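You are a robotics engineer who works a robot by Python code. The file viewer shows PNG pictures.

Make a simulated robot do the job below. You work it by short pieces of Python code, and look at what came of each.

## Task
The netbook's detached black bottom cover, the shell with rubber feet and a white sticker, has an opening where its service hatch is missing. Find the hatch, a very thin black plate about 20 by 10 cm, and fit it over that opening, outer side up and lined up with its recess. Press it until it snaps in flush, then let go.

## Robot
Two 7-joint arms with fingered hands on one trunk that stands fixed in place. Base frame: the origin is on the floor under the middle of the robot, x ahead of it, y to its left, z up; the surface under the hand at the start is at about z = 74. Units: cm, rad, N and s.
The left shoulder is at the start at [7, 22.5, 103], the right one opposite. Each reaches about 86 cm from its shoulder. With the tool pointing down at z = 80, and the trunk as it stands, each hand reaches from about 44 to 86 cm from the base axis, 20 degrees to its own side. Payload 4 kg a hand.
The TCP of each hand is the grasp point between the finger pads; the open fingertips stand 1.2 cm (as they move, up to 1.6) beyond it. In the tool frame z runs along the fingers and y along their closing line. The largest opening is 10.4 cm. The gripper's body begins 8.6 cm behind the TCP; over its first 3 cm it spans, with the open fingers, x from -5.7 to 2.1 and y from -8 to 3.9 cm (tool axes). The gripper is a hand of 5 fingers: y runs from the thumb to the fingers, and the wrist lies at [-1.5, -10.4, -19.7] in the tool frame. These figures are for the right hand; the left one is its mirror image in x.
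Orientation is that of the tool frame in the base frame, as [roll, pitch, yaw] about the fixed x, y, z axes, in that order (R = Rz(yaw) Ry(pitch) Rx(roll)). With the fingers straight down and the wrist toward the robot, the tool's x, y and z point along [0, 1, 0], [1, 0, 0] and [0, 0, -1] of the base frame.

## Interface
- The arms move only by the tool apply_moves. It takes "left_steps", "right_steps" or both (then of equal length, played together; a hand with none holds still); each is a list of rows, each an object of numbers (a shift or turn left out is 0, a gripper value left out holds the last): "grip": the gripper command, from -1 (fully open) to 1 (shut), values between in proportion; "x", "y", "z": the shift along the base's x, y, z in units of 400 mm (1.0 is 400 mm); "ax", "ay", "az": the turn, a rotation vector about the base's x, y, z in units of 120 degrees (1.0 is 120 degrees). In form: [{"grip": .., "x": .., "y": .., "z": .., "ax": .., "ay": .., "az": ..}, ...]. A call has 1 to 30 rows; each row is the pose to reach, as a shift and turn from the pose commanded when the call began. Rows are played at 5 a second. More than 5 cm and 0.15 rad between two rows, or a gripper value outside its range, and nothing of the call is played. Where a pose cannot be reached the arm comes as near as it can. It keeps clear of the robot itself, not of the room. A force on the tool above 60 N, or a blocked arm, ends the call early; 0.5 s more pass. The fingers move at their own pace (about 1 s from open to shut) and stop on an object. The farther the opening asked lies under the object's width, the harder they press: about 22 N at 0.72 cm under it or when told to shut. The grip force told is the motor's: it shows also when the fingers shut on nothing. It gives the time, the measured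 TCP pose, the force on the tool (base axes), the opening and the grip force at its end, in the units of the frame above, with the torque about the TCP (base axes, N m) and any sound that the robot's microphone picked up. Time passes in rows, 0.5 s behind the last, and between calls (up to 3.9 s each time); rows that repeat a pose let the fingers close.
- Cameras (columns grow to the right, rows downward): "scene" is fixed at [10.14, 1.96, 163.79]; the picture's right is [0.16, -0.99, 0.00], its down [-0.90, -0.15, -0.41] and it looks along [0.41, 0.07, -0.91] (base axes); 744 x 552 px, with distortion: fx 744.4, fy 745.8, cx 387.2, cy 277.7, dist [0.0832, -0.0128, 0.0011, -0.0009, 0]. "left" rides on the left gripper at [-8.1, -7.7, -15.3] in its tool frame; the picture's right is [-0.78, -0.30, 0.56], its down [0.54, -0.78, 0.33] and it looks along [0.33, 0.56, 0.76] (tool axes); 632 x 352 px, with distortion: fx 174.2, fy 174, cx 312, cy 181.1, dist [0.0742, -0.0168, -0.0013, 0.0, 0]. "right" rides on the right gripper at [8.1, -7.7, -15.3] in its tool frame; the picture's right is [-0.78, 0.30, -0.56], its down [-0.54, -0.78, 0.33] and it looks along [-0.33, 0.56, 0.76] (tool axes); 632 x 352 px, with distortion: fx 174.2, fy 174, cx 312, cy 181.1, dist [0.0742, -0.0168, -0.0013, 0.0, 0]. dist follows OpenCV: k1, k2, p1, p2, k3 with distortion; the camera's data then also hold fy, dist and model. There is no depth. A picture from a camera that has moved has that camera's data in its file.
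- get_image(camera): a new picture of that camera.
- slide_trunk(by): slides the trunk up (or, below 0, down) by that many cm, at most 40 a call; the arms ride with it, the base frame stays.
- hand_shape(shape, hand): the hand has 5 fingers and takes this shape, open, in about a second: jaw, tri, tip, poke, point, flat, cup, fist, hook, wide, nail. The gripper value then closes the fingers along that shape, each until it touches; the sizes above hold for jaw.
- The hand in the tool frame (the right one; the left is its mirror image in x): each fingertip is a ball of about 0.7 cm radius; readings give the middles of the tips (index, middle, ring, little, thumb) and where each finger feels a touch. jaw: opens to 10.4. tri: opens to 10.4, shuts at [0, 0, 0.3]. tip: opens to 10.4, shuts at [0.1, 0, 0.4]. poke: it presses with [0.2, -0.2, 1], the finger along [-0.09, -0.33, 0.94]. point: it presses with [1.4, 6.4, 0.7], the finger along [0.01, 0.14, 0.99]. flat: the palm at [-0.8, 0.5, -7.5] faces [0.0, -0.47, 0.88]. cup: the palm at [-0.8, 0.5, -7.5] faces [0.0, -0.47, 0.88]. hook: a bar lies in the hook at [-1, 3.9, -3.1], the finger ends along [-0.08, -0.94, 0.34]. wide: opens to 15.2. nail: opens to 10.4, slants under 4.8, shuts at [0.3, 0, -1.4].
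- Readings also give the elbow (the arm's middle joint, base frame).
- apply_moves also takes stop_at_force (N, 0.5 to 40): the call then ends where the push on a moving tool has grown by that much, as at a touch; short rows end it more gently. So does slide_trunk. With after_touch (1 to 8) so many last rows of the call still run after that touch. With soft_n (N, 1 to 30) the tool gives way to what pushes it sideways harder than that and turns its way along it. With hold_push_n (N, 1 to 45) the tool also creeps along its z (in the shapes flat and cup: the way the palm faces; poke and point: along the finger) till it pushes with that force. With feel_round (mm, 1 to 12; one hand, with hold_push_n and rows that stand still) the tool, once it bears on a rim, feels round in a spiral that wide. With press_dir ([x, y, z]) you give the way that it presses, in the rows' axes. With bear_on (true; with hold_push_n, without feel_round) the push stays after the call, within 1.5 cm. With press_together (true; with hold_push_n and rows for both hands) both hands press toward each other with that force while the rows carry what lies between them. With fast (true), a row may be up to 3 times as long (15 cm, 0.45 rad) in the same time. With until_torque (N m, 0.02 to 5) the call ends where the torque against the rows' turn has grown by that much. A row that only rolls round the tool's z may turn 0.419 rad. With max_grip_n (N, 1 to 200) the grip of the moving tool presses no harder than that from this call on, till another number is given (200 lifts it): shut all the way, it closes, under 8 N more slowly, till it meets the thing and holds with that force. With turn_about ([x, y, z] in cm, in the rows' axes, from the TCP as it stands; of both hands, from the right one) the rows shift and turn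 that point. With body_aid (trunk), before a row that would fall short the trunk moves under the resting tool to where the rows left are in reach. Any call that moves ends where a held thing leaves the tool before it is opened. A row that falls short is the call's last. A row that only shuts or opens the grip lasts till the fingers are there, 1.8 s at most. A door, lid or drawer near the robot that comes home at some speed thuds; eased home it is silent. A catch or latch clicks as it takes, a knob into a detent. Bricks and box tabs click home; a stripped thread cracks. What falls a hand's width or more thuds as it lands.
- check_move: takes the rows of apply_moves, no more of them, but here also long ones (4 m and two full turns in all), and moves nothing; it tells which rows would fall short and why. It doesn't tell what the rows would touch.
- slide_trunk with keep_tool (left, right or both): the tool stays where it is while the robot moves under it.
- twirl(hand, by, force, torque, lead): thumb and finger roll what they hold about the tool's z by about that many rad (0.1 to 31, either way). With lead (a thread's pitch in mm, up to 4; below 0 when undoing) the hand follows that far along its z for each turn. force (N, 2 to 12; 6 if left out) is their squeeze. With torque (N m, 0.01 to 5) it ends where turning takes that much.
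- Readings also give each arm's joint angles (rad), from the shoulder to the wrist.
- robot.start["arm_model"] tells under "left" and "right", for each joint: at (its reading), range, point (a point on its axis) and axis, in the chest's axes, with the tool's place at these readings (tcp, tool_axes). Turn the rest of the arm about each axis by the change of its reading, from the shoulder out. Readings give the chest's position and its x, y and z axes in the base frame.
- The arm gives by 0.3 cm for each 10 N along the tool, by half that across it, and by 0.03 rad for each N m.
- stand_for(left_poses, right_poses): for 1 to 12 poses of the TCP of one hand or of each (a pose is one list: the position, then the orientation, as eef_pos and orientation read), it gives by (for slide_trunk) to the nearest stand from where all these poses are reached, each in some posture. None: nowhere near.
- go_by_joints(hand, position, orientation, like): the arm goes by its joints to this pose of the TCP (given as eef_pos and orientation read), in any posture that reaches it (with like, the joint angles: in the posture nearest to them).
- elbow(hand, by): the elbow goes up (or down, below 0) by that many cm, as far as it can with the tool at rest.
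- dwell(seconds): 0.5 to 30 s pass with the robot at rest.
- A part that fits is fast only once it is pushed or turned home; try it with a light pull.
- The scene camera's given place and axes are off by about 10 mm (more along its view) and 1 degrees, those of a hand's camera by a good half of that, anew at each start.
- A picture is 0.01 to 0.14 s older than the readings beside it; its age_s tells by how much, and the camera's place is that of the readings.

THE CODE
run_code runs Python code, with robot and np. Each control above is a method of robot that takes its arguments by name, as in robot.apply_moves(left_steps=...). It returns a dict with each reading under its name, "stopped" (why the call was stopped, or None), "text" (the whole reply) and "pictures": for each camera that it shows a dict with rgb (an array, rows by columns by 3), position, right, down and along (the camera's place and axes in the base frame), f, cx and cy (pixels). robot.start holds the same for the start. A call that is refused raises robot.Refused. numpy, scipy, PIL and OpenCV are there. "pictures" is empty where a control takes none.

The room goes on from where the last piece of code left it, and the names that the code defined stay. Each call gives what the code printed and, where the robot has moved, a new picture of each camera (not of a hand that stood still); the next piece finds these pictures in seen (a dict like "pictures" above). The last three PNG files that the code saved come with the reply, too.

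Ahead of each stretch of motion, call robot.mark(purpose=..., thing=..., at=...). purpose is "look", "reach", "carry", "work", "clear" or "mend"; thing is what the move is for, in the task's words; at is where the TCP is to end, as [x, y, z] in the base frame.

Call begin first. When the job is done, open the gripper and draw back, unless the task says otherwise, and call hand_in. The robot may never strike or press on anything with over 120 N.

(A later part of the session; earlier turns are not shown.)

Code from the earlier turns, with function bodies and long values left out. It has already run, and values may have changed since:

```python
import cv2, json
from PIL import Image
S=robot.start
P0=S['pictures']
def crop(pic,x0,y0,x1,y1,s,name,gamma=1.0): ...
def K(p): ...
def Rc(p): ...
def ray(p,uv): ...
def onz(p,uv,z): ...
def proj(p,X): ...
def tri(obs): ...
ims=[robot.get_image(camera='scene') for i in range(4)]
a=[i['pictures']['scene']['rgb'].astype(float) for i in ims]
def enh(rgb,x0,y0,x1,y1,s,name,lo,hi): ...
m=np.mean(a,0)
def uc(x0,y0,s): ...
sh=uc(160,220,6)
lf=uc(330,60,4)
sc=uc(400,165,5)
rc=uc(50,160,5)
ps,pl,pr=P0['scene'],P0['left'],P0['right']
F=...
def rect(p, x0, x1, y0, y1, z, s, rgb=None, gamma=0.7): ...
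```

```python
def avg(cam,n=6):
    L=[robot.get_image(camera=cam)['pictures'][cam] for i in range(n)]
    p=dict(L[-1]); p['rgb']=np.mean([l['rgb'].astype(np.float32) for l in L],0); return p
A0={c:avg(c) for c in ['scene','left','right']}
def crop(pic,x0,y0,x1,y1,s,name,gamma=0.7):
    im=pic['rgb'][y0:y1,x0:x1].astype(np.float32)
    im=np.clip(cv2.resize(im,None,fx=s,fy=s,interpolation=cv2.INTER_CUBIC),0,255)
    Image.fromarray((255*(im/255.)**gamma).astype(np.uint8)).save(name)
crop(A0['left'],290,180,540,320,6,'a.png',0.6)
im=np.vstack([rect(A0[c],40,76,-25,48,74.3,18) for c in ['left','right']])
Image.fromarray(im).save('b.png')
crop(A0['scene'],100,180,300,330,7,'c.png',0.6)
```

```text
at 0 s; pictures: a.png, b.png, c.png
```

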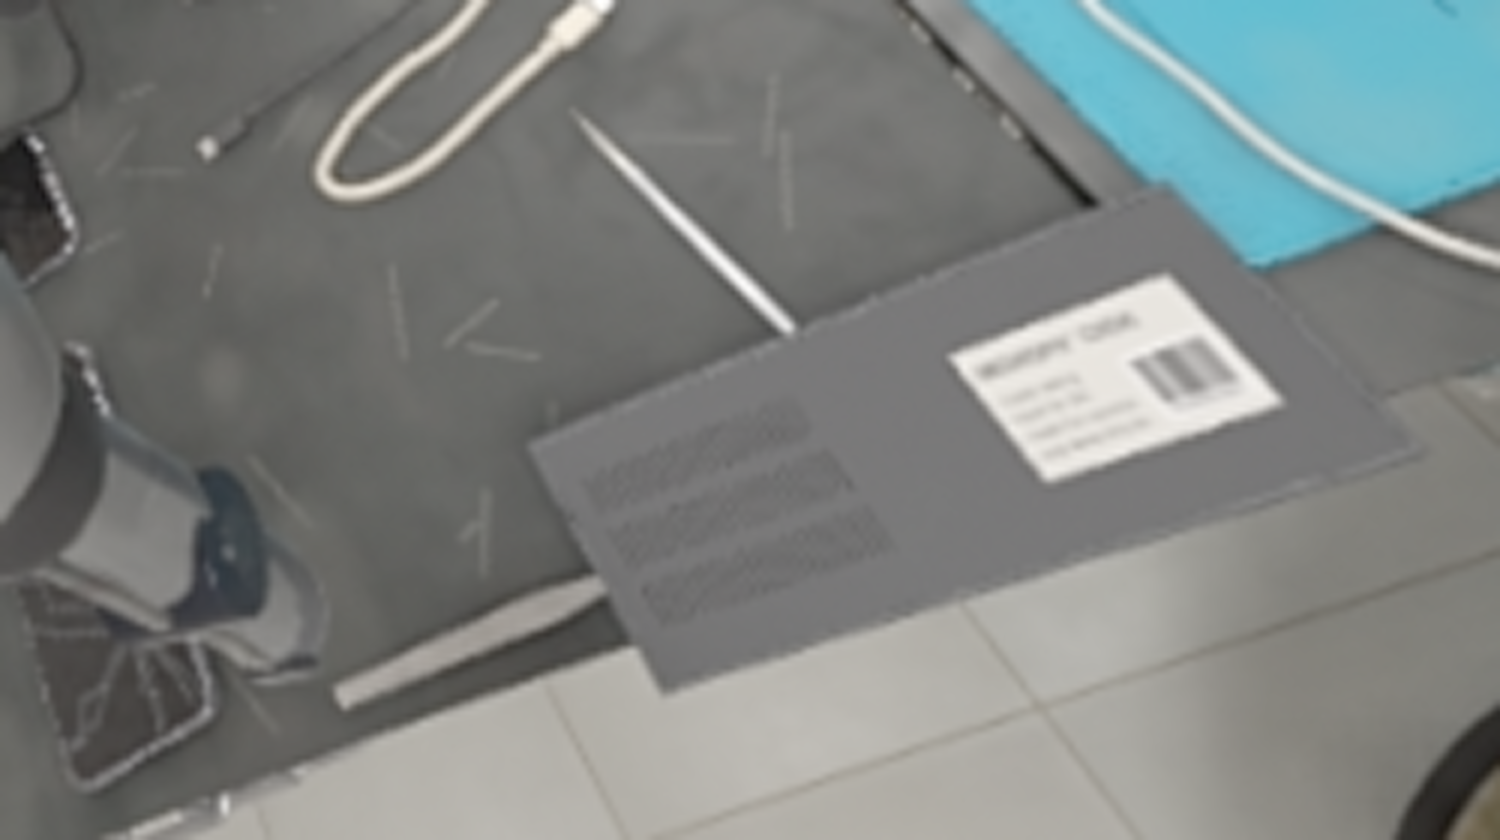

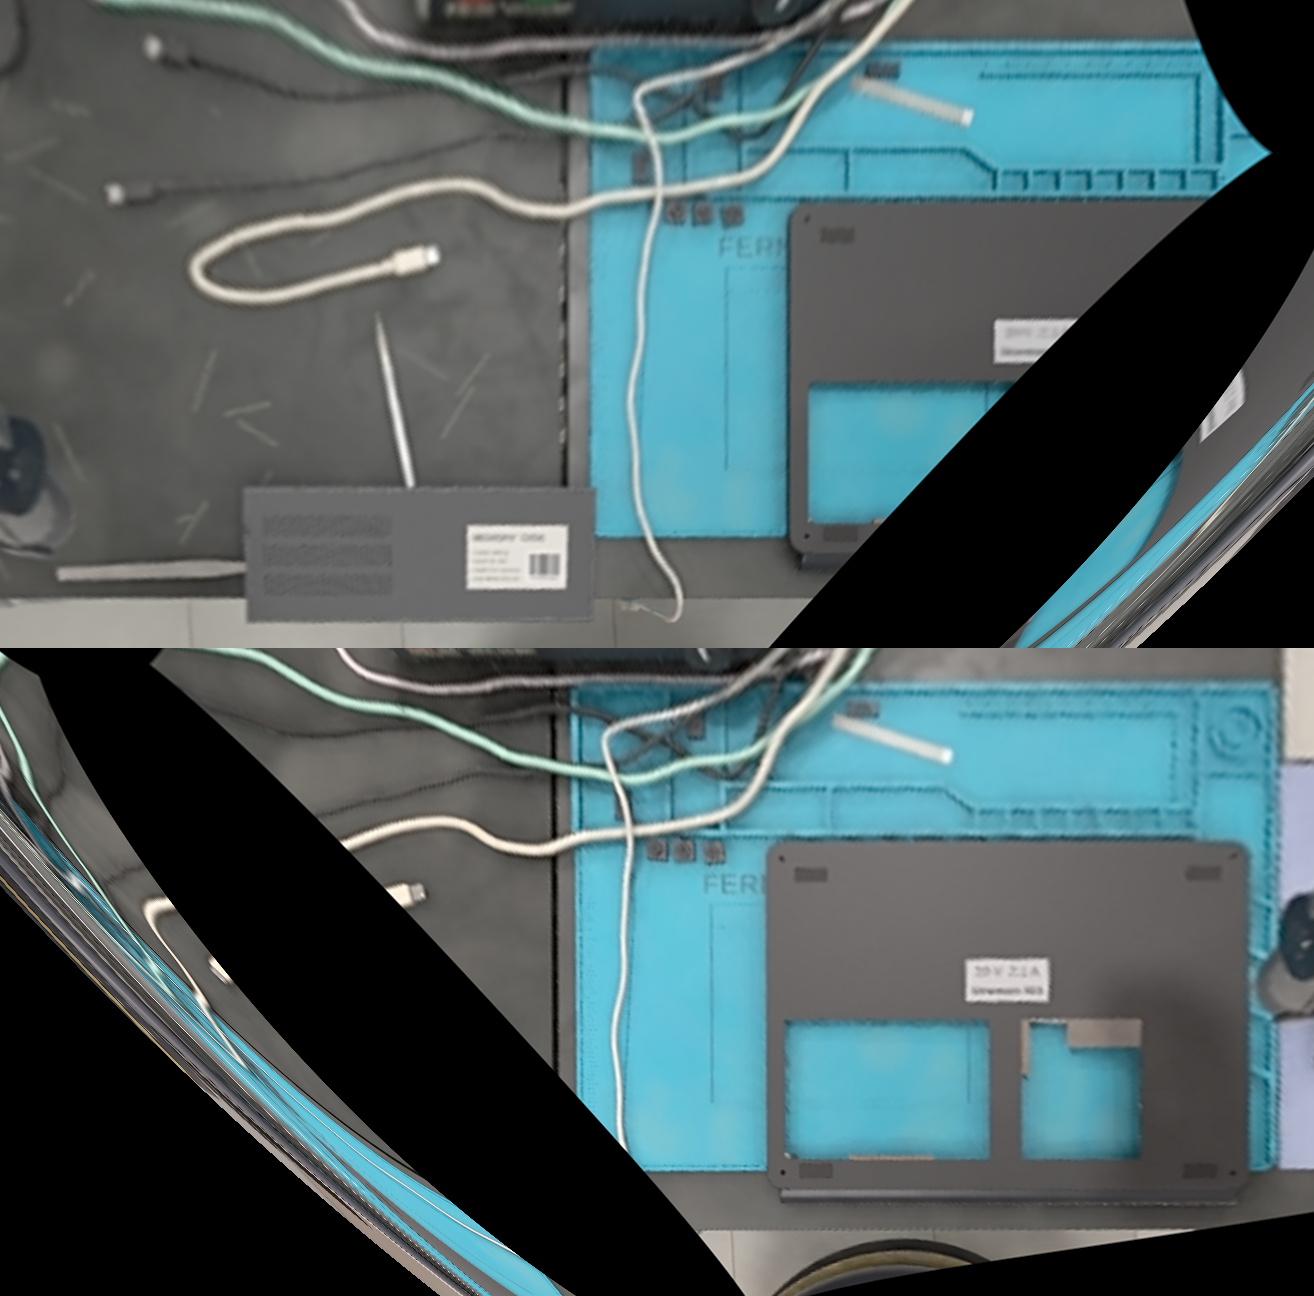

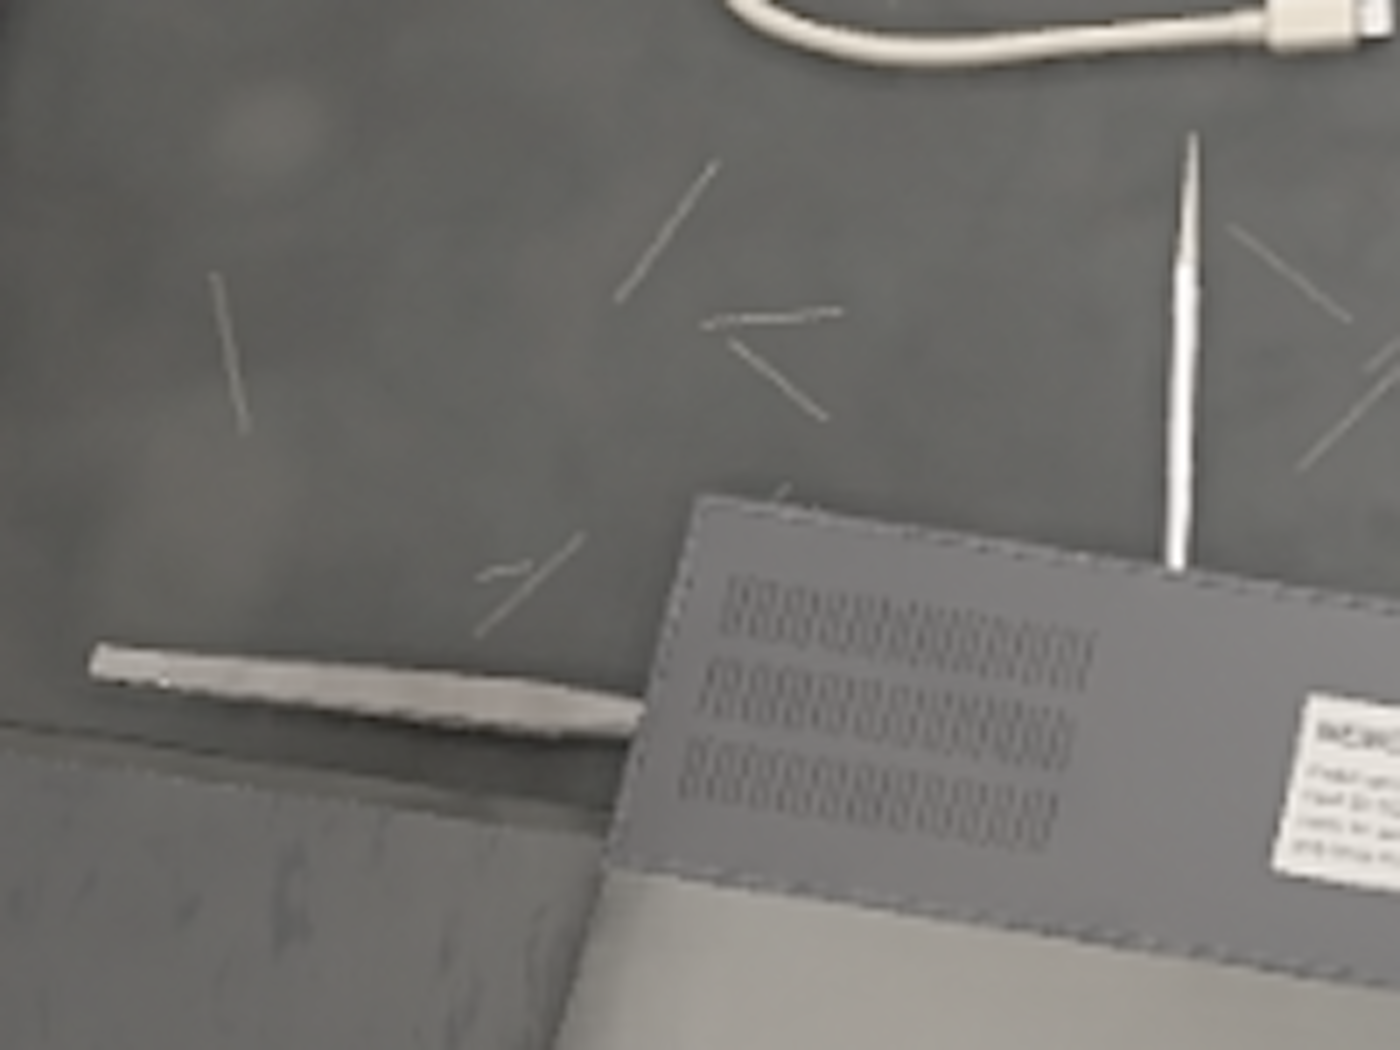

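```python
from scipy.spatial.transform import Rotation as Rot
from scipy.optimize import least_squares
s7=uc(100,180,7); l6=uc(290,180,6)
G={'tA1':((213,272),(248,455)),'tA2':((245,432),(313,528)),'tB1':((718,160),(391,263)),'tB2':((616,302),(406,358)),
'tC1':((703,324),(447,346)),'tC2':((843,311),(498,300)),'tD1':((731,341),(467,347)),'tD2':((828,420),(540,358)),
'tE1':((1228,225),(625,138)),'tE2':((1352,322),(735,141)),'tF1':((583,536),(487,488)),'tF2':((475,636),(485,578)),'tG':((1298,470),(790,230)),
'xrod':((1194,130),(570,108)),'xsp':((92,660),(337,699)),'xrod2':((1176,568),(793,331))}
for k,(a_,b_) in G.items(): F[k]=dict(scene=s7(*a_),left=l6(*b_))
F['hFL']['left']=l6(527,443);F['hFR']['left']=l6(1165,181);F['hNR']['left']=l6(1428,452);F['hNL']['left']=l6(665,696)
F['lFL']['left']=l6(947,356);F['lFR']['left']=l6(1168,273);F['lNR']['left']=l6(1283,402);F['lNL']['left']=l6(1048,483)
def patch(p,X,h,s=20,blur=0.12):
    g=rect(p,X[0]-h,X[0]+h-1e-6,X[1]-h,X[1]+h-1e-6,X[2],s,gamma=1).astype(np.float32)
    return cv2.GaussianBlur(g,(0,0),blur*s) if blur else g
def match(pa,pb,X,h=1.2,w=1.6,s=20,ba=0.15,bb=0.05):
    t=patch(pa,X,h,s,ba); im=patch(pb,X,h+w,s,bb)
    r=cv2.matchTemplate(im,t,cv2.TM_CCOEFF_NORMED); _,mx,_,(j,i)=cv2.minMaxLoc(r)
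    if not(0<i<r.shape[0]-1 and 0<j<r.shape[1]-1): return None,0
    di=(r[i-1,j]-r[i+1,j])/(2*(r[i-1,j]-2*r[i,j]+r[i+1,j])); dj=(r[i,j-1]-r[i,j+1])/(2*(r[i,j-1]-2*r[i,j]+r[i,j+1]))
    Xb=np.array(X,float)+[w-(i+di)/s,w-(j+dj)/s,0]
    return proj(pb,Xb)[0],mx
# points picked in the rectified scene picture (20 px/cm, x1=72,y1=48,z=74.5)
def rs(u,v): return np.array([72-v/20,48-u/20,74.5])
for k,(u,v) in dict(xb1=(756,144),xb2=(819,146),xflex=(1072,38),mFER=(835,184),xplug=(485,195),xplug2=(145,125),xmatc=(1130,108),xmatd=(945,72),xmate=(1075,75)).items():
    X=rs(u,v); o=dict(scene=proj(ps,X)[0])
    for c in ['left','right']:
        uv=proj(A0[c],X)[0]
        if c=='right' and X[1]>20: continue
        q,mx=match(A0['scene'],A0[c],X)
        print(k,c,q,round(mx,2))
        if mx>0.75: o[c]=q
    F[k]=o
def Rof(o): return Rot.from_euler('xyz',o).as_matrix()
def tipsW(r,h): return np.array(r[h+'_eef_pos'])+np.array(r[h+'_fingertips'])@Rof(r[h+'_orientation']).T
for h in ['left','right']:
    T=tipsW(S,h); print(h,T[4],(proj(ps,T[4])[0]-([60,20] if h=='left' else [520,20])+.5)*6-.5, proj(P0[h],T[4]))
```

```text
xb1 left [447.34 135.16] 0.81
xb1 right [138.86 152.77] 0.82
xb2 left [462.28 126.16] 0.85
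xb2 right [159.31 163.65] 0.87
xflex left [516.96  63.57] 0.98
xflex right [242.56 178.89] 0.97
mFER left [474.73 129.68] 0.91
mFER right [156.35 173.9 ] 0.88
xplug left [388.92 180.9 ] 0.99
xplug2 left [324.62 203.84] 0.97
xmatc left [558.06  57.94] 0.92
xmatc right [246.36 198.65] 0.92
xmatd left None 0
xmatd right [208.96 168.36] 0.93
xmate left [528.23  66.64] 0.97
xmate right [238.88 185.9 ] 0.94
left [ 45.72  32.37 100.4 ] [494.09 919.4 ] [[333.21 275.3 ]]
right [ 54.02 -11.68  97.48] [403.02 963.16] [[290.59 273.79]]
at 0 s; pictures: none, as the robot has not moved
```

```python
def adj(p,e):
    # e: position error and rotation error in the camera's own axes
    q=dict(p); R=Rc(p); q['position']=p['position']+e[:3]@R
    R2=Rot.from_rotvec(np.radians(e[3:6])).as_matrix().T@R
    q['right'],q['down'],q['along']=R2; return q
V={'scene':('scene',A0['scene']),'left':('left',A0['left']),'right':('right',A0['right'])}
KN=[('scene',tipsW(S,'left')[4],uc(60,20,6)(545,915),1.5),('scene',tipsW(S,'right')[4],uc(520,20,6)(472,945),1.5)]
CAMS=['scene','left','right']
def BA(F,V,KN,groups,verbose=True,sig={}):
    names=[k for k in F if len(F[k])>1]
    X0=np.array([tri([(V[c][1],uv) for c,uv in F[k].items()])[0] for k in names])
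    gl=list(groups)
    def unpack(x):
        E={c:x[6*i:6*i+6] for i,c in enumerate(CAMS)}
        return E,x[18:18+len(gl)],x[18+len(gl):].reshape(-1,3)
    idx={v:[i for i,k in enumerate(names) if v in F[k]] for v in V}
    obs={v:np.array([F[names[i]][v] for i in idx[v]]) for v in V}
    def res(x):
        E,gz,X=unpack(x); r=[]
        for v,(c,p) in V.items():
            if idx[v]: r.append(((proj(adj(p,E[c]),X[idx[v]])-obs[v])/sig.get(v,0.35)).ravel())
        for v,Xk,uv,s in KN: r.append((proj(adj(V[v][1],E[V[v][0]]),Xk)[0]-uv)/s)
        r.append(E['scene']/[.6,.6,1,.6,.6,.6]); r.append(E['left']/.35); r.append(E['right']/.35)
        for g,z in zip(gl,gz):
            r.append(np.array([(X[i,2]-z)/0.02 for i,k in enumerate(names) if groups[g][0](k)]))
            if groups[g][1]: r.append([(z-groups[g][1][0])/groups[g][1][1]])
        return np.concatenate(r)
    x0=np.r_[np.zeros(18),np.full(len(gl),75.),X0.ravel()]
    so=least_squares(res,x0,loss='soft_l1',f_scale=2.)
    E,gz,X=unpack(so.x); sd=np.sqrt(np.diag(np.linalg.inv(so.jac.T@so.jac)))
    PT={k:X[i] for i,k in enumerate(names)}
    if verbose:
        print('cost',so.cost,len(so.fun)-len(so.x)); 
        for i,c in enumerate(CAMS): print(c,E[c],sd[6*i:6*i+6])
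        print(dict(zip(gl,gz.round(2))),sd[18:18+len(gl)])
        for k in names: print(k,PT[k],[ (v,(proj(adj(V[v][1],E[V[v][0]]),PT[k])[0]-uv).round(1).tolist()) for v,uv in F[k].items() if np.abs(proj(adj(V[v][1],E[V[v][0]]),PT[k])[0]-uv).max()>0.6])
    return E,PT
groups={'table':(lambda k:k[0]=='t',(74,0.5)),'cover':(lambda k:k[0] in 'sk',None)}
E,PT=BA(F,V,KN,groups)
```

```text
cost 23.36562981076446 97
scene [-0.56  0.27  0.39  0.08 -0.34  0.24] [0.34 0.33 0.32 0.24 0.23 0.18]
left [ 0.03 -0.39  0.46 -0.39 -0.49  0.28] [0.18 0.17 0.25 0.23 0.26 0.19]
right [ 0.01  0.22 -0.04 -0.02 -0.36 -0.09] [0.19 0.19 0.25 0.24 0.27 0.21]
{'table': np.float64(74.49), 'cover': np.float64(75.35)} [0.36 0.36]
hFL [49.23 34.51 75.54] []
hFR [49.24 15.6  75.21] []
hNR [42.01 15.55 74.24] []
hNL [41.87 34.42 75.  ] []
lFL [47.25 22.51 75.09] []
lFR [47.22 17.06 75.09] []
lNR [43.82 17.09 74.54] []
lNL [43.75 22.48 74.85] []
sFL [63.62  4.4  75.35] []
sFR [ 63.8  -19.91  75.35] []
sNL [46.68  4.34 75.34] []
sNR [ 46.78 -19.97  75.35] []
kFL [58.17 -5.61 75.35] []
kFR [58.3  -9.95 75.35] []
kNR [ 55.98 -10.    75.35] []
kNL [55.98 -5.58 75.34] []
w1FL [54.85  4.21 75.45] []
w1FR [54.97 -6.79 75.3 ] []
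w1NR [47.46 -6.86 75.32] []
w2FL [54.97 -8.61 75.29] []
w2FR [ 54.91 -14.94  75.69] []
w2NR [ 47.51 -14.95  75.41] []
w2NL [47.49 -8.7  75.23] []
dot [47.56  4.11 75.22] []
tA1 [52.89 45.32 74.49] []
tA2 [49.63 43.7  74.49] []
tB1 [56.88 36.46 74.48] []
tB2 [53.5  37.56 74.48] []
tC1 [53.29 35.81 74.49] []
tC2 [53.98 33.26 74.49] []
tD1 [52.99 35.18 74.49] []
tD2 [51.64 32.94 74.49] []
tE1 [57.04 26.39 74.48] []
tE2 [55.31 23.54 74.49] []
tF1 [48.54 36.83 74.48] []
tF2 [46.19 38.24 74.49] []
tG [52.03 23.85 74.49] []
xrod [58.96 27.47 74.56] []
xsp [44.5  44.92 74.78] []
xrod2 [49.28 25.49 75.27] []
xb1 [63.93 11.07 75.33] [('scene', [0.9, 0.0])]
xb2 [64.1   8.15 74.84] []
xflex [69.43 -4.42 74.76] []
mFER [62.3   7.35 74.69] []
xplug [61.77 24.71 74.83] []
xplug2 [65.45 41.72 74.66] []
xmatc [65.79 -7.27 75.03] []
xmatd [67.65  1.88 74.98] []
xmate [67.52 -4.57 74.89] []
at 0 s; pictures: none, as the robot has not moved
```

```python
LAST=S
CMD={h:[np.array(S[h+'_eef_pos'],float),Rof(S[h+'_orientation'])] for h in ['left','right']}
GR={'left':-1.,'right':-1.}
RD=np.array([[0,1,0],[1,0,0],[0,0,-1.]]).T
def g_of(gap): return float(np.clip(1-2*gap/10.4,-1,1))
def row(h,p,R,g=None):
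    d=(np.array(p)-CMD[h][0])/40; a=Rot.from_matrix(R@CMD[h][1].T).as_rotvec()/np.radians(120)
    r=dict(x=d[0],y=d[1],z=d[2],ax=a[0],ay=a[1],az=a[2])
    if g is not None: r['grip']=g
    return {k:float(v) for k,v in r.items()}
def line(h,p,R,n,g=None,ease=True,via=None):
    p0,R0=CMD[h]; rv=Rot.from_matrix(R@R0.T).as_rotvec(); rows=[]; p=np.array(p,float)
    for i in range(1,n+1):
        t=i/n; s=(1-np.cos(np.pi*t))/2 if ease else t
        if via is None: q=p0+(p-p0)*s
        else: q=(1-s)**3*p0+3*s*(1-s)**2*np.array(via[0])+3*s*s*(1-s)*np.array(via[1])+s**3*p
        rows.append(row(h,q,Rot.from_rotvec(rv*s).as_matrix()@R0,None if g is None else GR[h]+(g-GR[h])*t))
    return rows
def play(h,rows,**kw):
    global LAST
    r=robot.apply_moves(**{h+'_steps':rows},**kw); LAST=r
    if r['stopped'] or 'hold_push_n' in kw or 'soft_n' in kw:
        CMD[h]=[np.array(r[h+'_eef_pos'],float),Rof(r[h+'_orientation'])]
    else:
        e=rows[-1]; CMD[h]=[CMD[h][0]+40*np.array([e['x'],e['y'],e['z']]),Rot.from_rotvec(np.array([e['ax'],e['ay'],e['az']])*np.radians(120)).as_matrix()@CMD[h][1]]
    for e in rows:
        if 'grip' in e: GR[h]=e['grip']
    print('\n'.join(l for l in r['text'].split('\n') if not l.startswith(('right_' if h=='left' else 'left_','chest','trunk'))))
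    return r
print(robot.check_move(left_steps=[row('left',p,RD) for p in [(45.6,27.6,81),(45.6,27.6,75.3),(46,27,81),(51.2,-2.8,80),(51.2,-2.8,76)]])['text'])
```

```text
every row is in reach
left fingertips at the last pose, as now bent (base frame): [[57.0, -3.4, 75.8], [57.1, -1.7, 75.7], [57.2, 0.0, 76.1], [56.9, 1.5, 78.0], [45.3, -2.8, 75.9]]
at 0 s; pictures: scene
```

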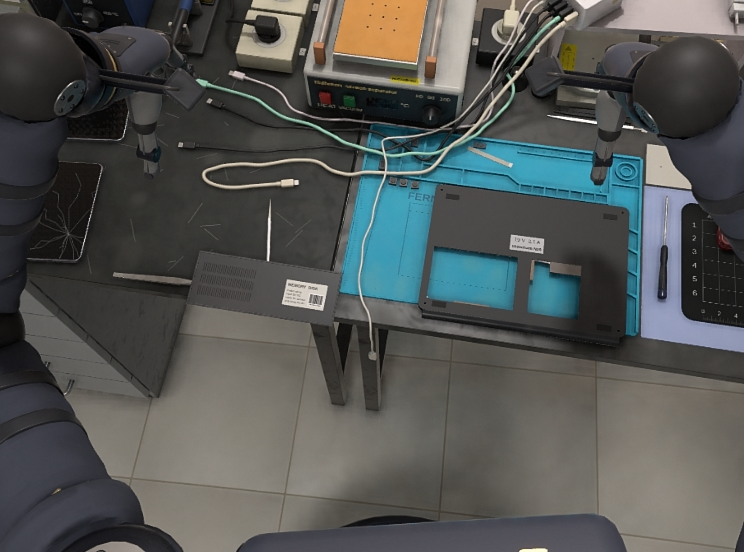

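```python
robot.mark(purpose='reach',thing='service hatch',at=[45.6,27.6,80])
r=play('left',line('left',(45.6,27.6,80),RD,11,g=g_of(9.4)))
R1=r
A1={c:avg(c) for c in ['scene','left']}
crop(A1['left'],250,130,632,352,4,'a.png',0.6)
crop(A1['scene'],100,180,380,380,5,'b.png',0.6)
```

```text
time: 2.6
left_eef_pos: [45.46, 27.65, 80.0]
left_orientation: [-3.141, 0.001, 1.571]
left_ft_force: [-1.1, 0.6, -0.1]
left_moment: [0.02, -0.01, -0.04]
left_finger_gap: 9.58
left_finger_force: 0.0
left_shape: jaw
left_fingertips: [[-0.54, 4.99, 0.49], [1.08, 5.46, 0.35], [2.72, 5.53, -0.06], [4.33, 5.25, -1.74], [0.02, -5.52, 0.28]]
left_joint angles: [0.579, 1.166, -0.567, 2.332, 0.84, -1.445, 0.916]
left_elbow: [15.98, 52.3, 92.17]
left joints allow a turn about the tool's z of: [4.014, -1.745]
at 3 s; pictures: scene, left, a.png, b.png
```

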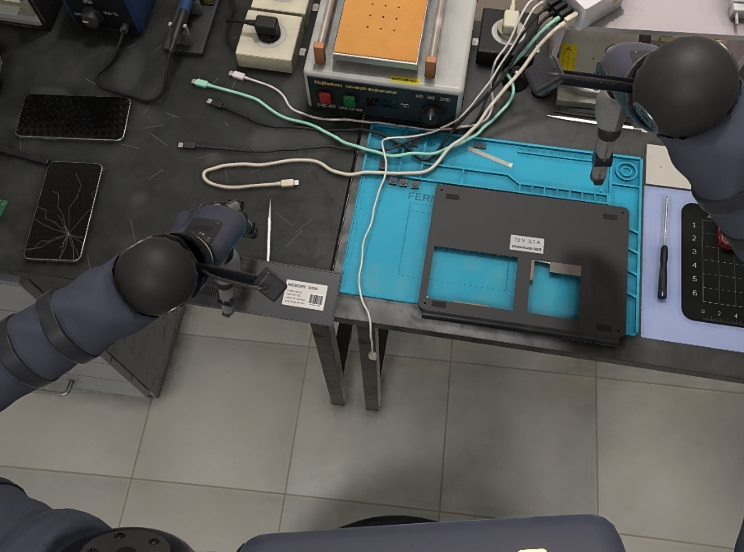

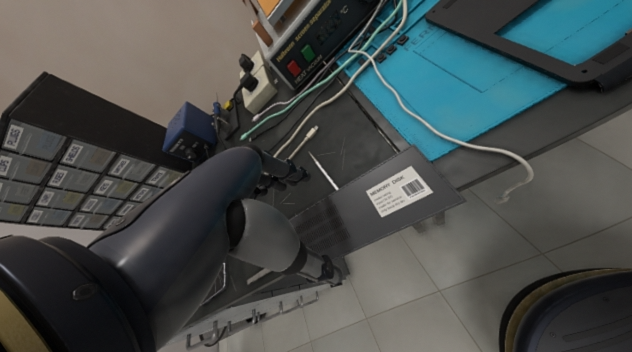

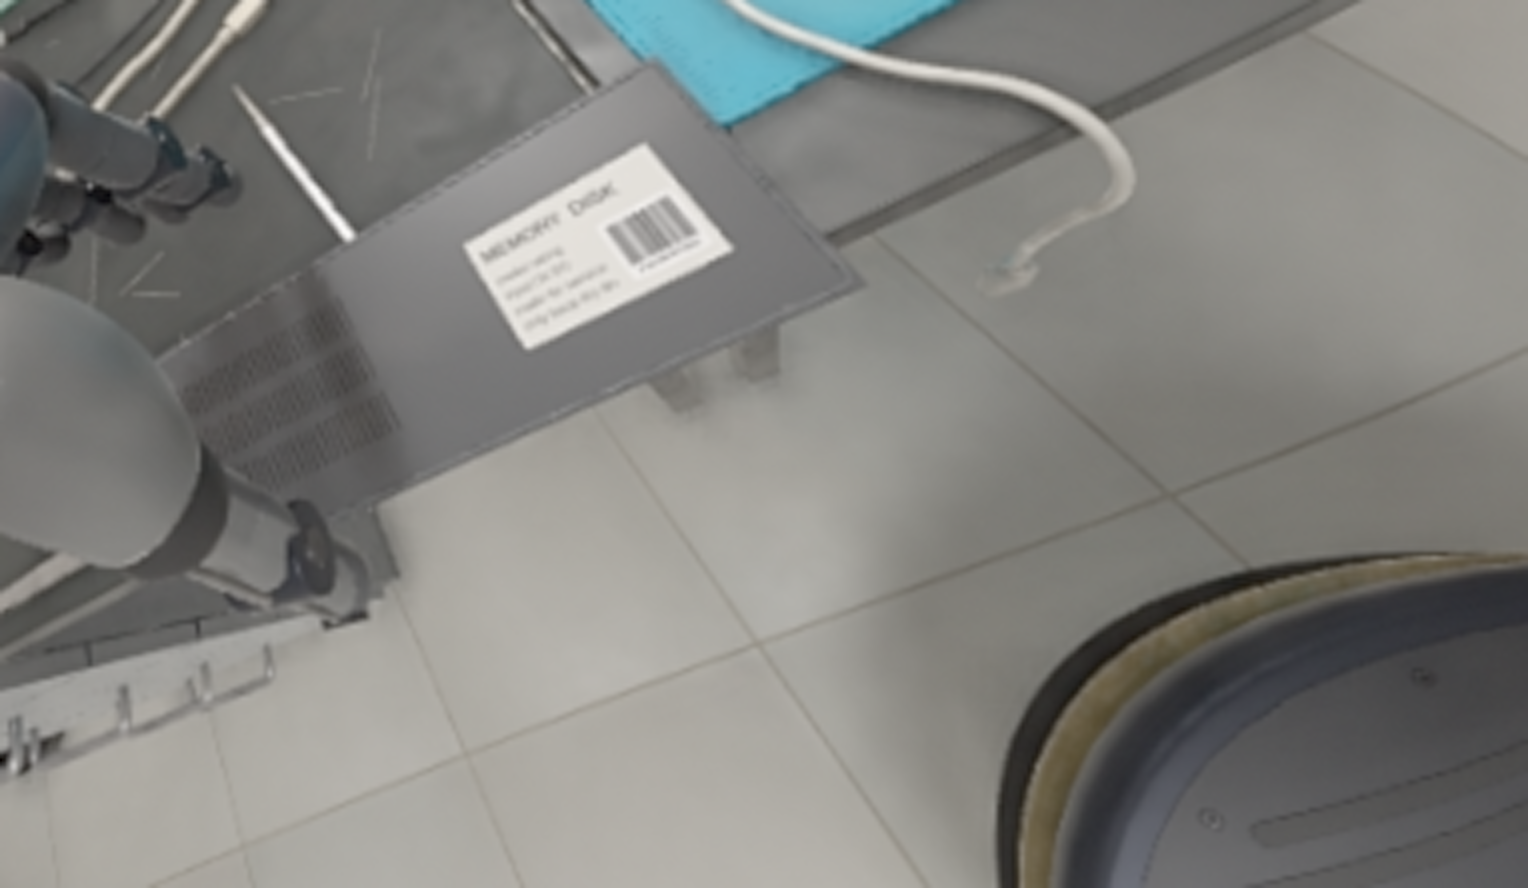

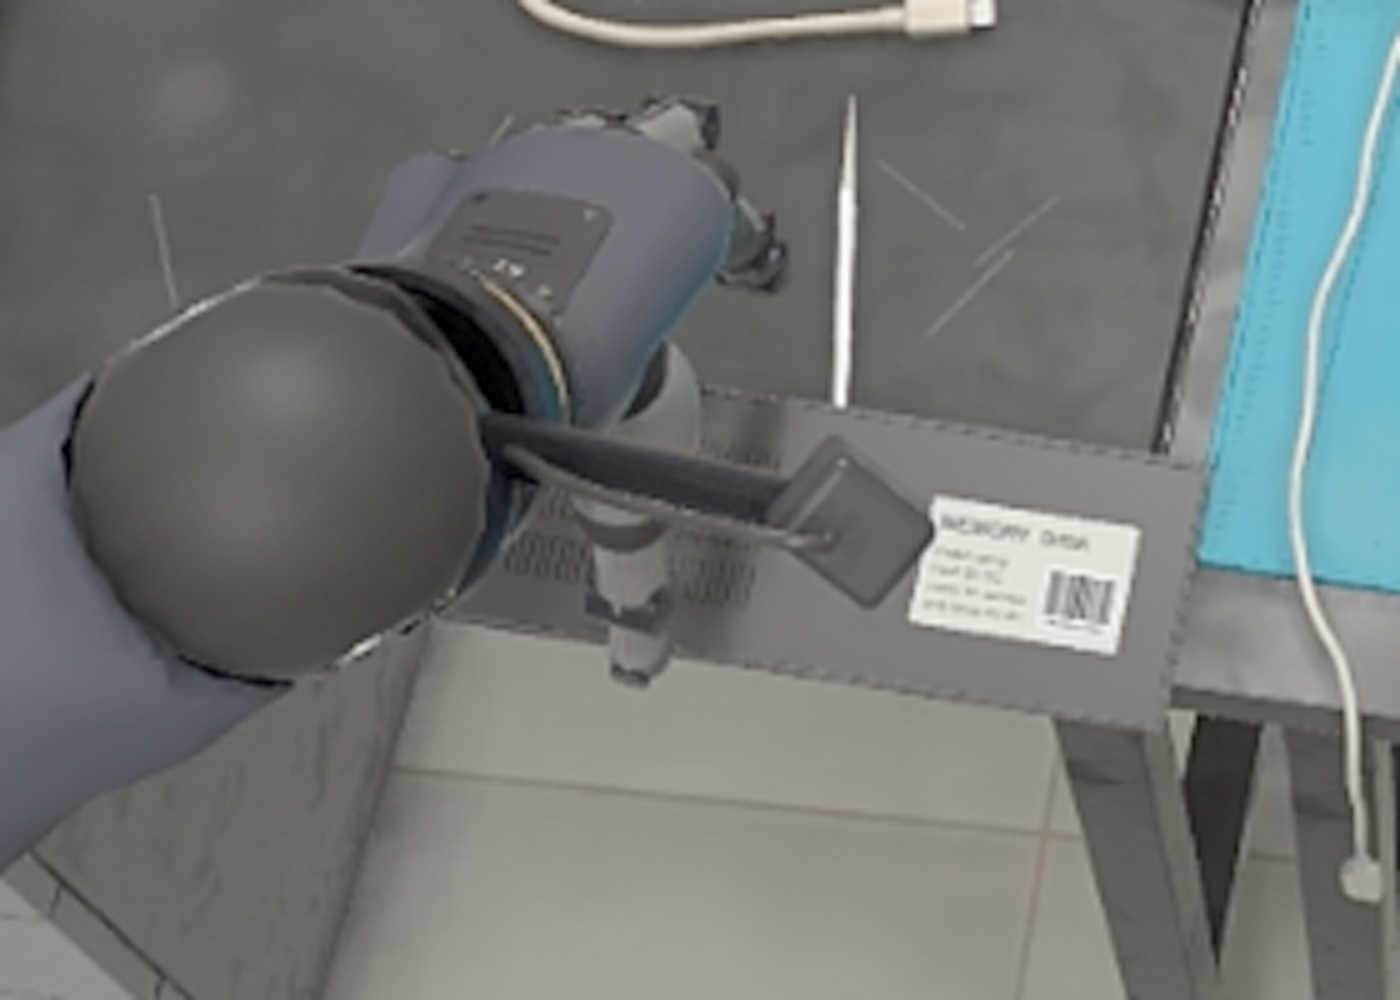

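```python
crop(A1['left'],290,130,480,260,8,'a.png',0.6)
crop(A1['left'],370,0,632,130,6,'b.png',0.6)
crop(A1['left'],220,130,370,300,7,'c.png',0.5)
print(A1['left']['position'],R1['left_eef_pos'])
```

```text
[37.79 19.48 95.2 ] [45.46, 27.65, 80.0]
at 3 s; pictures: a.png, b.png, c.png
```

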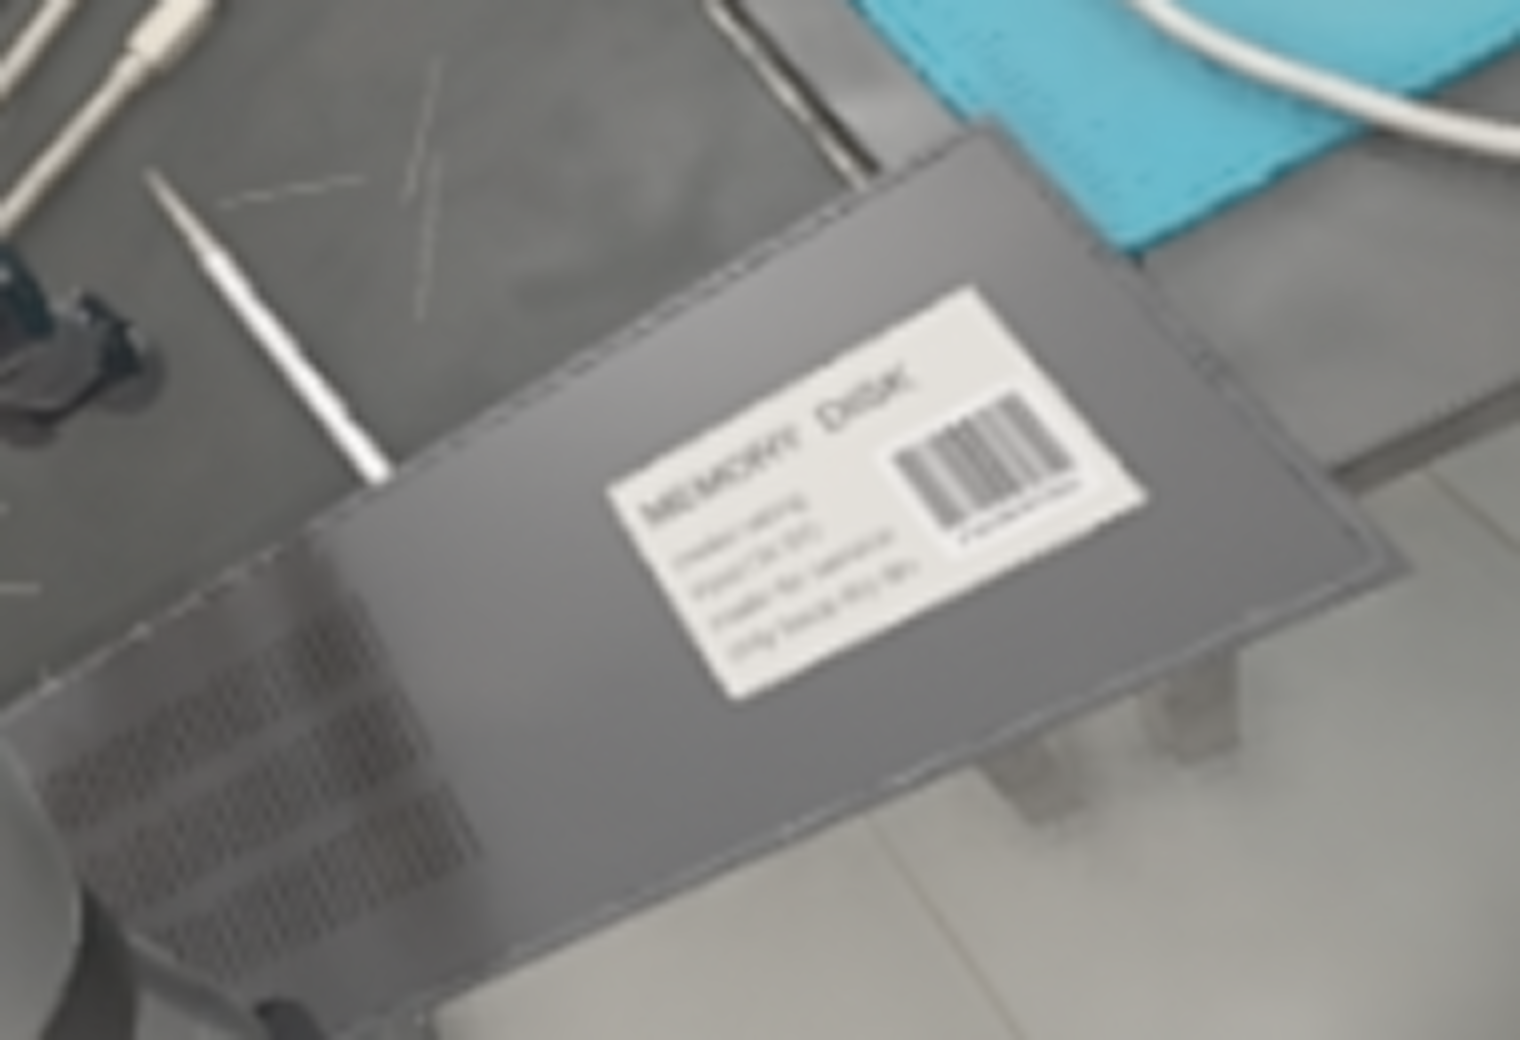

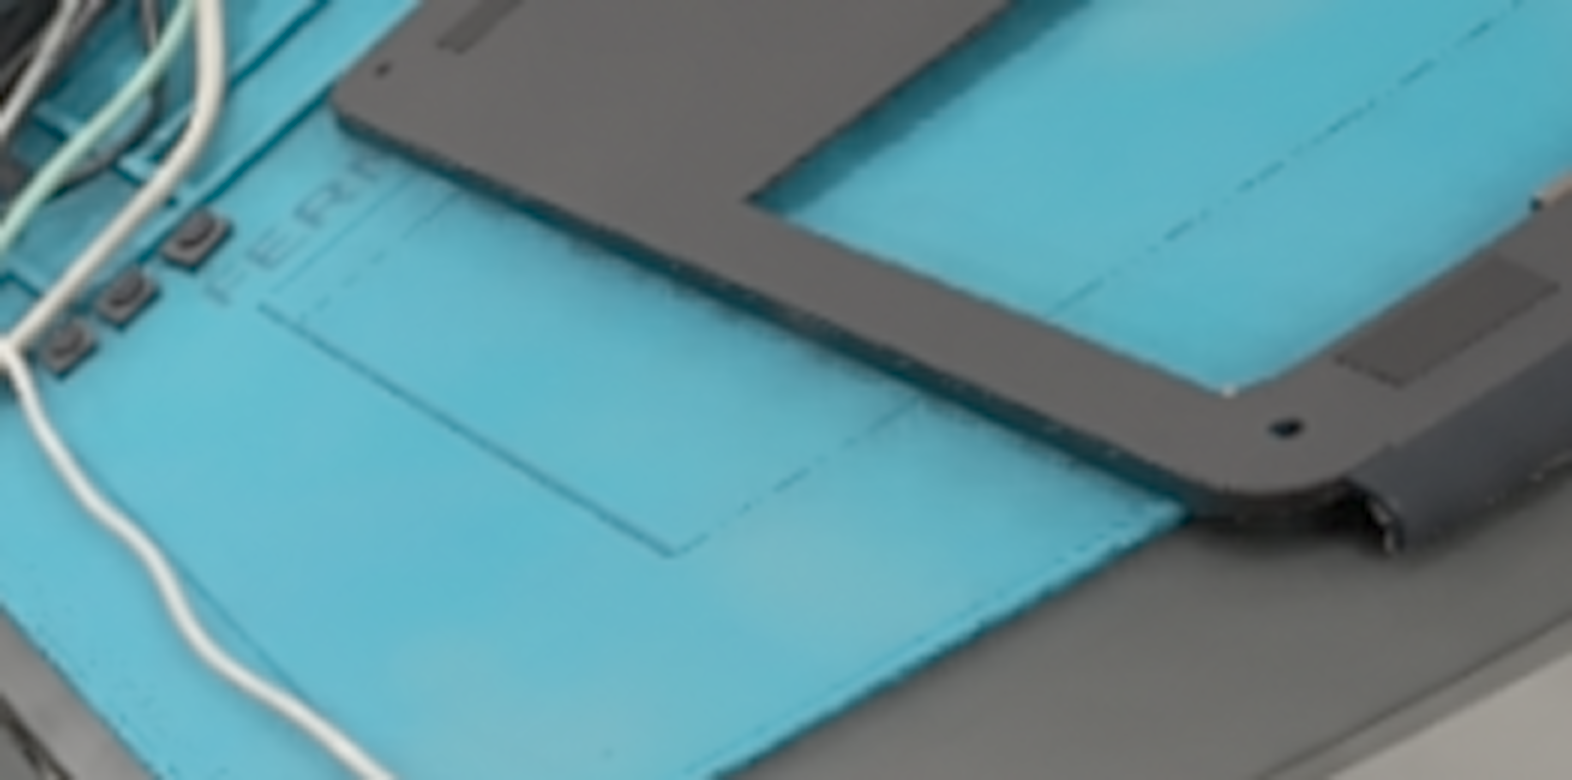

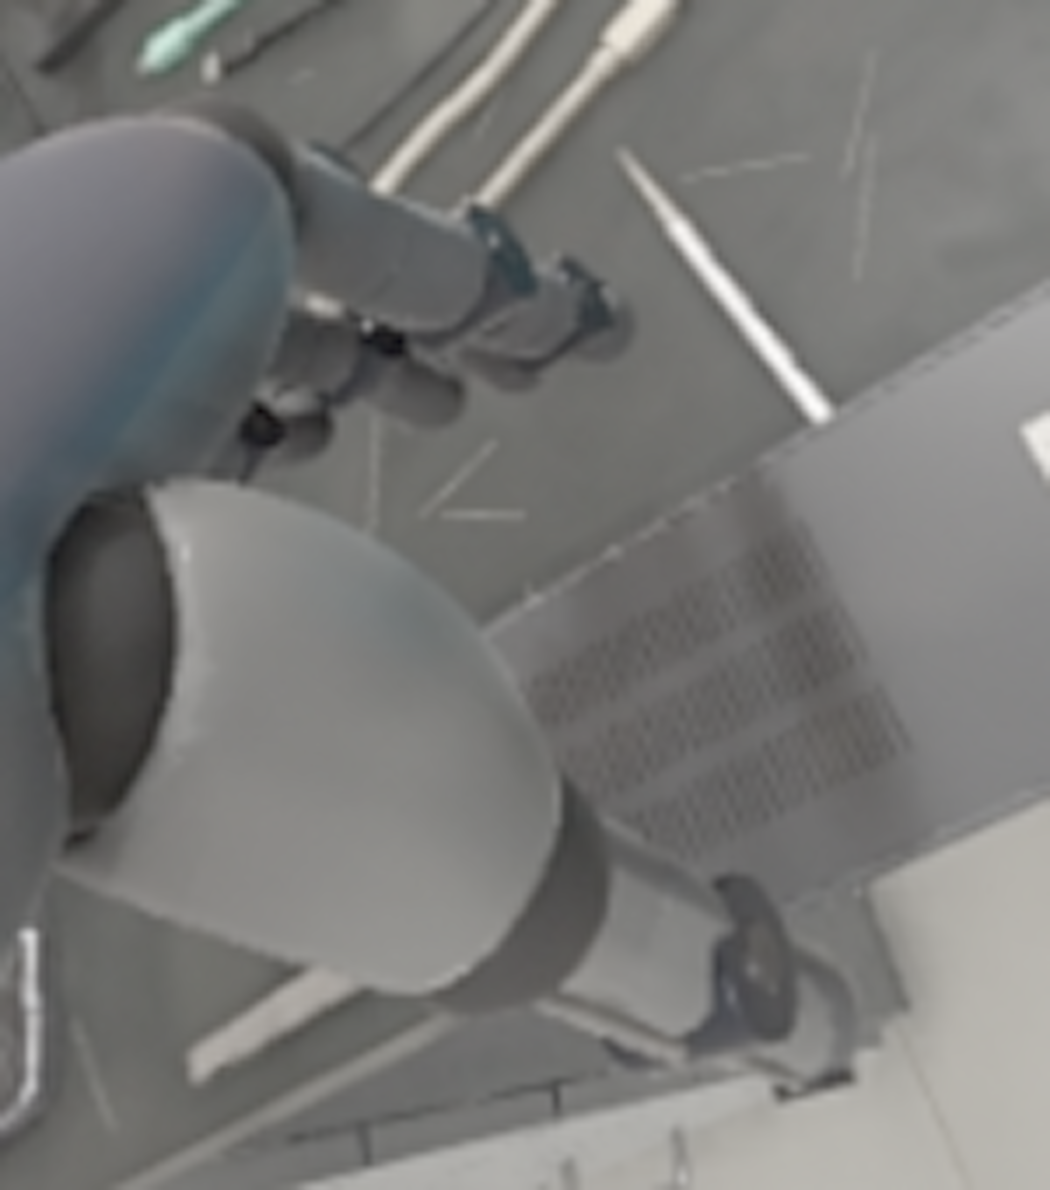

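```python
a8=uc(290,130,8); b6=uc(370,0,6); c7=uc(220,130,7)
V['left1']=('left',A1['left']); V['scene1']=('scene',A1['scene'])
for k,uv in dict(hFR=a8(990,116),hNR=a8(1413,571),lFL=a8(604,490),lFR=a8(971,284),lNR=a8(1150,496),lNL=a8(735,702),xrod=a8(147,168),xrod2=a8(379,477),
  tE1=a8(219,207),tE2=a8(366,179),tG=a8(421,320),tC1=c7(424,515),tC2=c7(497,441),tD1=c7(443,515),tD2=c7(525,517),tB2=c7(373,528),tA2=c7(116,1128),xsp=c7(194,1070),
  sFL=b6(382,68),sNL=b6(1286,427),w1FL=b6(745,201),xb1=b6(68,345),xb2=b6(197,233)).items(): F[k]['left1']=uv
F.pop('xb1',None);F.pop('xb2',None)
KN.append(('scene1',tipsW(R1,'left')[4],uc(100,180,5)(638,660),1.5))
E,PT=BA(F,V,KN,groups)
```

```text
cost 375.3563140160662 135
scene [-0.72  0.09  0.33 -0.05 -0.23  0.18] [0.31 0.29 0.22 0.2  0.2  0.15]
left [-0.29 -0.39  0.67 -0.46  0.09  0.24] [0.12 0.11 0.22 0.16 0.09 0.1 ]
right [ 0.02  0.18 -0.1  -0.13 -0.33 -0.17] [0.19 0.18 0.22 0.24 0.27 0.21]
{'table': np.float64(74.39), 'cover': np.float64(75.48)} [0.21 0.22]
hFL [49.22 34.52 75.39] []
hFR [49.19 15.56 75.07] []
hNR [41.95 15.5  74.26] []
hNL [41.85 34.43 74.87] []
lFL [47.22 22.5  75.05] []
lFR [47.18 17.03 75.04] []
lNR [43.79 17.04 74.58] []
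lNL [43.72 22.47 74.8 ] []
sFL [63.52  4.37 75.48] []
sFR [ 63.72 -19.93  75.48] []
sNL [46.62  4.3  75.47] [('scene', [-0.2, -0.7])]
sNR [ 46.71 -19.99  75.48] []
kFL [58.08 -5.65 75.49] []
kFR [58.21 -9.98 75.48] []
kNR [ 55.9  -10.03  75.48] []
kNL [55.89 -5.62 75.48] []
w1FL [54.8   4.18 75.45] []
w1FR [54.89 -6.82 75.41] []
w1NR [47.39 -6.89 75.43] []
w2FL [54.89 -8.64 75.4 ] []
w2FR [ 54.83 -14.97  75.82] []
w2NR [ 47.44 -14.98  75.55] []
w2NL [47.42 -8.74 75.36] []
dot [47.49  4.07 75.31] []
tA1 [52.85 45.29 74.39] []
tA2 [49.55 43.74 74.4 ] [('left1', [14.0, -45.1])]
tB1 [56.84 36.43 74.39] []
tB2 [53.52 37.46 74.38] [('scene', [0.8, -0.3]), ('left1', [-0.4, 2.1])]
tC1 [53.27 35.77 74.39] []
tC2 [53.93 33.22 74.38] []
tD1 [52.97 35.16 74.39] []
tD2 [51.62 32.93 74.39] []
tE1 [57.   26.37 74.38] []
tE2 [55.29 23.52 74.39] []
tF1 [48.52 36.81 74.39] []
tF2 [46.16 38.23 74.39] []
tG [52.   23.84 74.39] []
xrod [58.91 27.43 74.51] []
xsp [44.49 44.99 74.5 ] []
xrod2 [49.24 25.46 75.31] []
xflex [69.31 -4.45 74.88] []
mFER [62.23  7.31 74.73] []
xplug [61.7  24.67 74.81] []
xplug2 [65.25 41.57 74.81] []
xmatc [65.67 -7.3  75.18] []
xmatd [67.57  1.84 75.03] []
xmate [67.41 -4.6  75.02] []
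at 3 s; pictures: none, as the robot has not moved
```

```python
F['tA2'].pop('left1');F['tB2'].pop('left1')
E,PT=BA(F,V,KN,groups,verbose=False); print(E); print({k:PT[k] for k in ['tA1','sFL','xrod','xrod2']})
CV={v:adj(p,E[c]) for v,(c,p) in V.items()}
def hpts(x):
    L,W,l0,l1,l2,l3=x[6:12]
    loc=dict(hFL=(W/2,L/2),hFR=(W/2,-L/2),hNR=(-W/2,-L/2),hNL=(-W/2,L/2),lFL=(l0,l2),lFR=(l0,l3),lNR=(l1,l3),lNL=(l1,l2))
    R=Rot.from_euler('xyz',x[3:6],degrees=True).as_matrix()
    return {k:x[:3]+R@[a,b,0] for k,(a,b) in loc.items()}
def hres(x):
    Hh=hpts(x); return np.concatenate([(proj(CV[v],Hh[k])[0]-uv)/(0.25 if k[0]=='l' else 0.6) for k in Hh for v,uv in F[k].items()])
so=least_squares(hres,[45.5,25,75,0,0,0,19,7.4,1.7,-1.7,-2.5,-8]); HX=so.x
print(HX,np.sqrt(np.diag(np.linalg.inv(so.jac.T@so.jac))),so.cost); print(hpts(HX))
Image.fromarray(np.vstack([rect(CV[v],40,60,12,47,75.0,30) for v in ['scene','left1']])).save('a.png')
```

```text
{'scene': array([-0.71,  0.11,  0.34, -0.03, -0.24,  0.13]), 'left': array([-0.28, -0.41,  0.64, -0.49,  0.05,  0.21]), 'right': array([ 0.03,  0.17, -0.1 , -0.09, -0.34, -0.21])}
{'tA1': array([52.84, 45.3 , 74.36]), 'sFL': array([63.53,  4.38, 75.5 ]), 'xrod': array([58.9 , 27.44, 74.53]), 'xrod2': array([49.24, 25.46, 75.33])}
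[45.51 24.97 75.02  1.61 -6.19  0.14 18.9   7.3   1.66 -1.79 -2.5  -7.95] [0.03 0.03 0.06 0.52 0.86 0.12 0.06 0.05 0.03 0.03 0.03 0.03] 7.944902209163546
{'hFL': array([49.09, 34.43, 75.68]), 'hFR': array([49.2 , 15.54, 75.15]), 'hNR': array([41.94, 15.52, 74.36]), 'hNL': array([41.83, 34.41, 74.89]), 'lFL': array([47.18, 22.48, 75.13]), 'lFR': array([47.21, 17.03, 74.98]), 'lNR': array([43.77, 17.02, 74.61]), 'lNL': array([43.74, 22.47, 74.76])}
at 3 s; pictures: a.png
```

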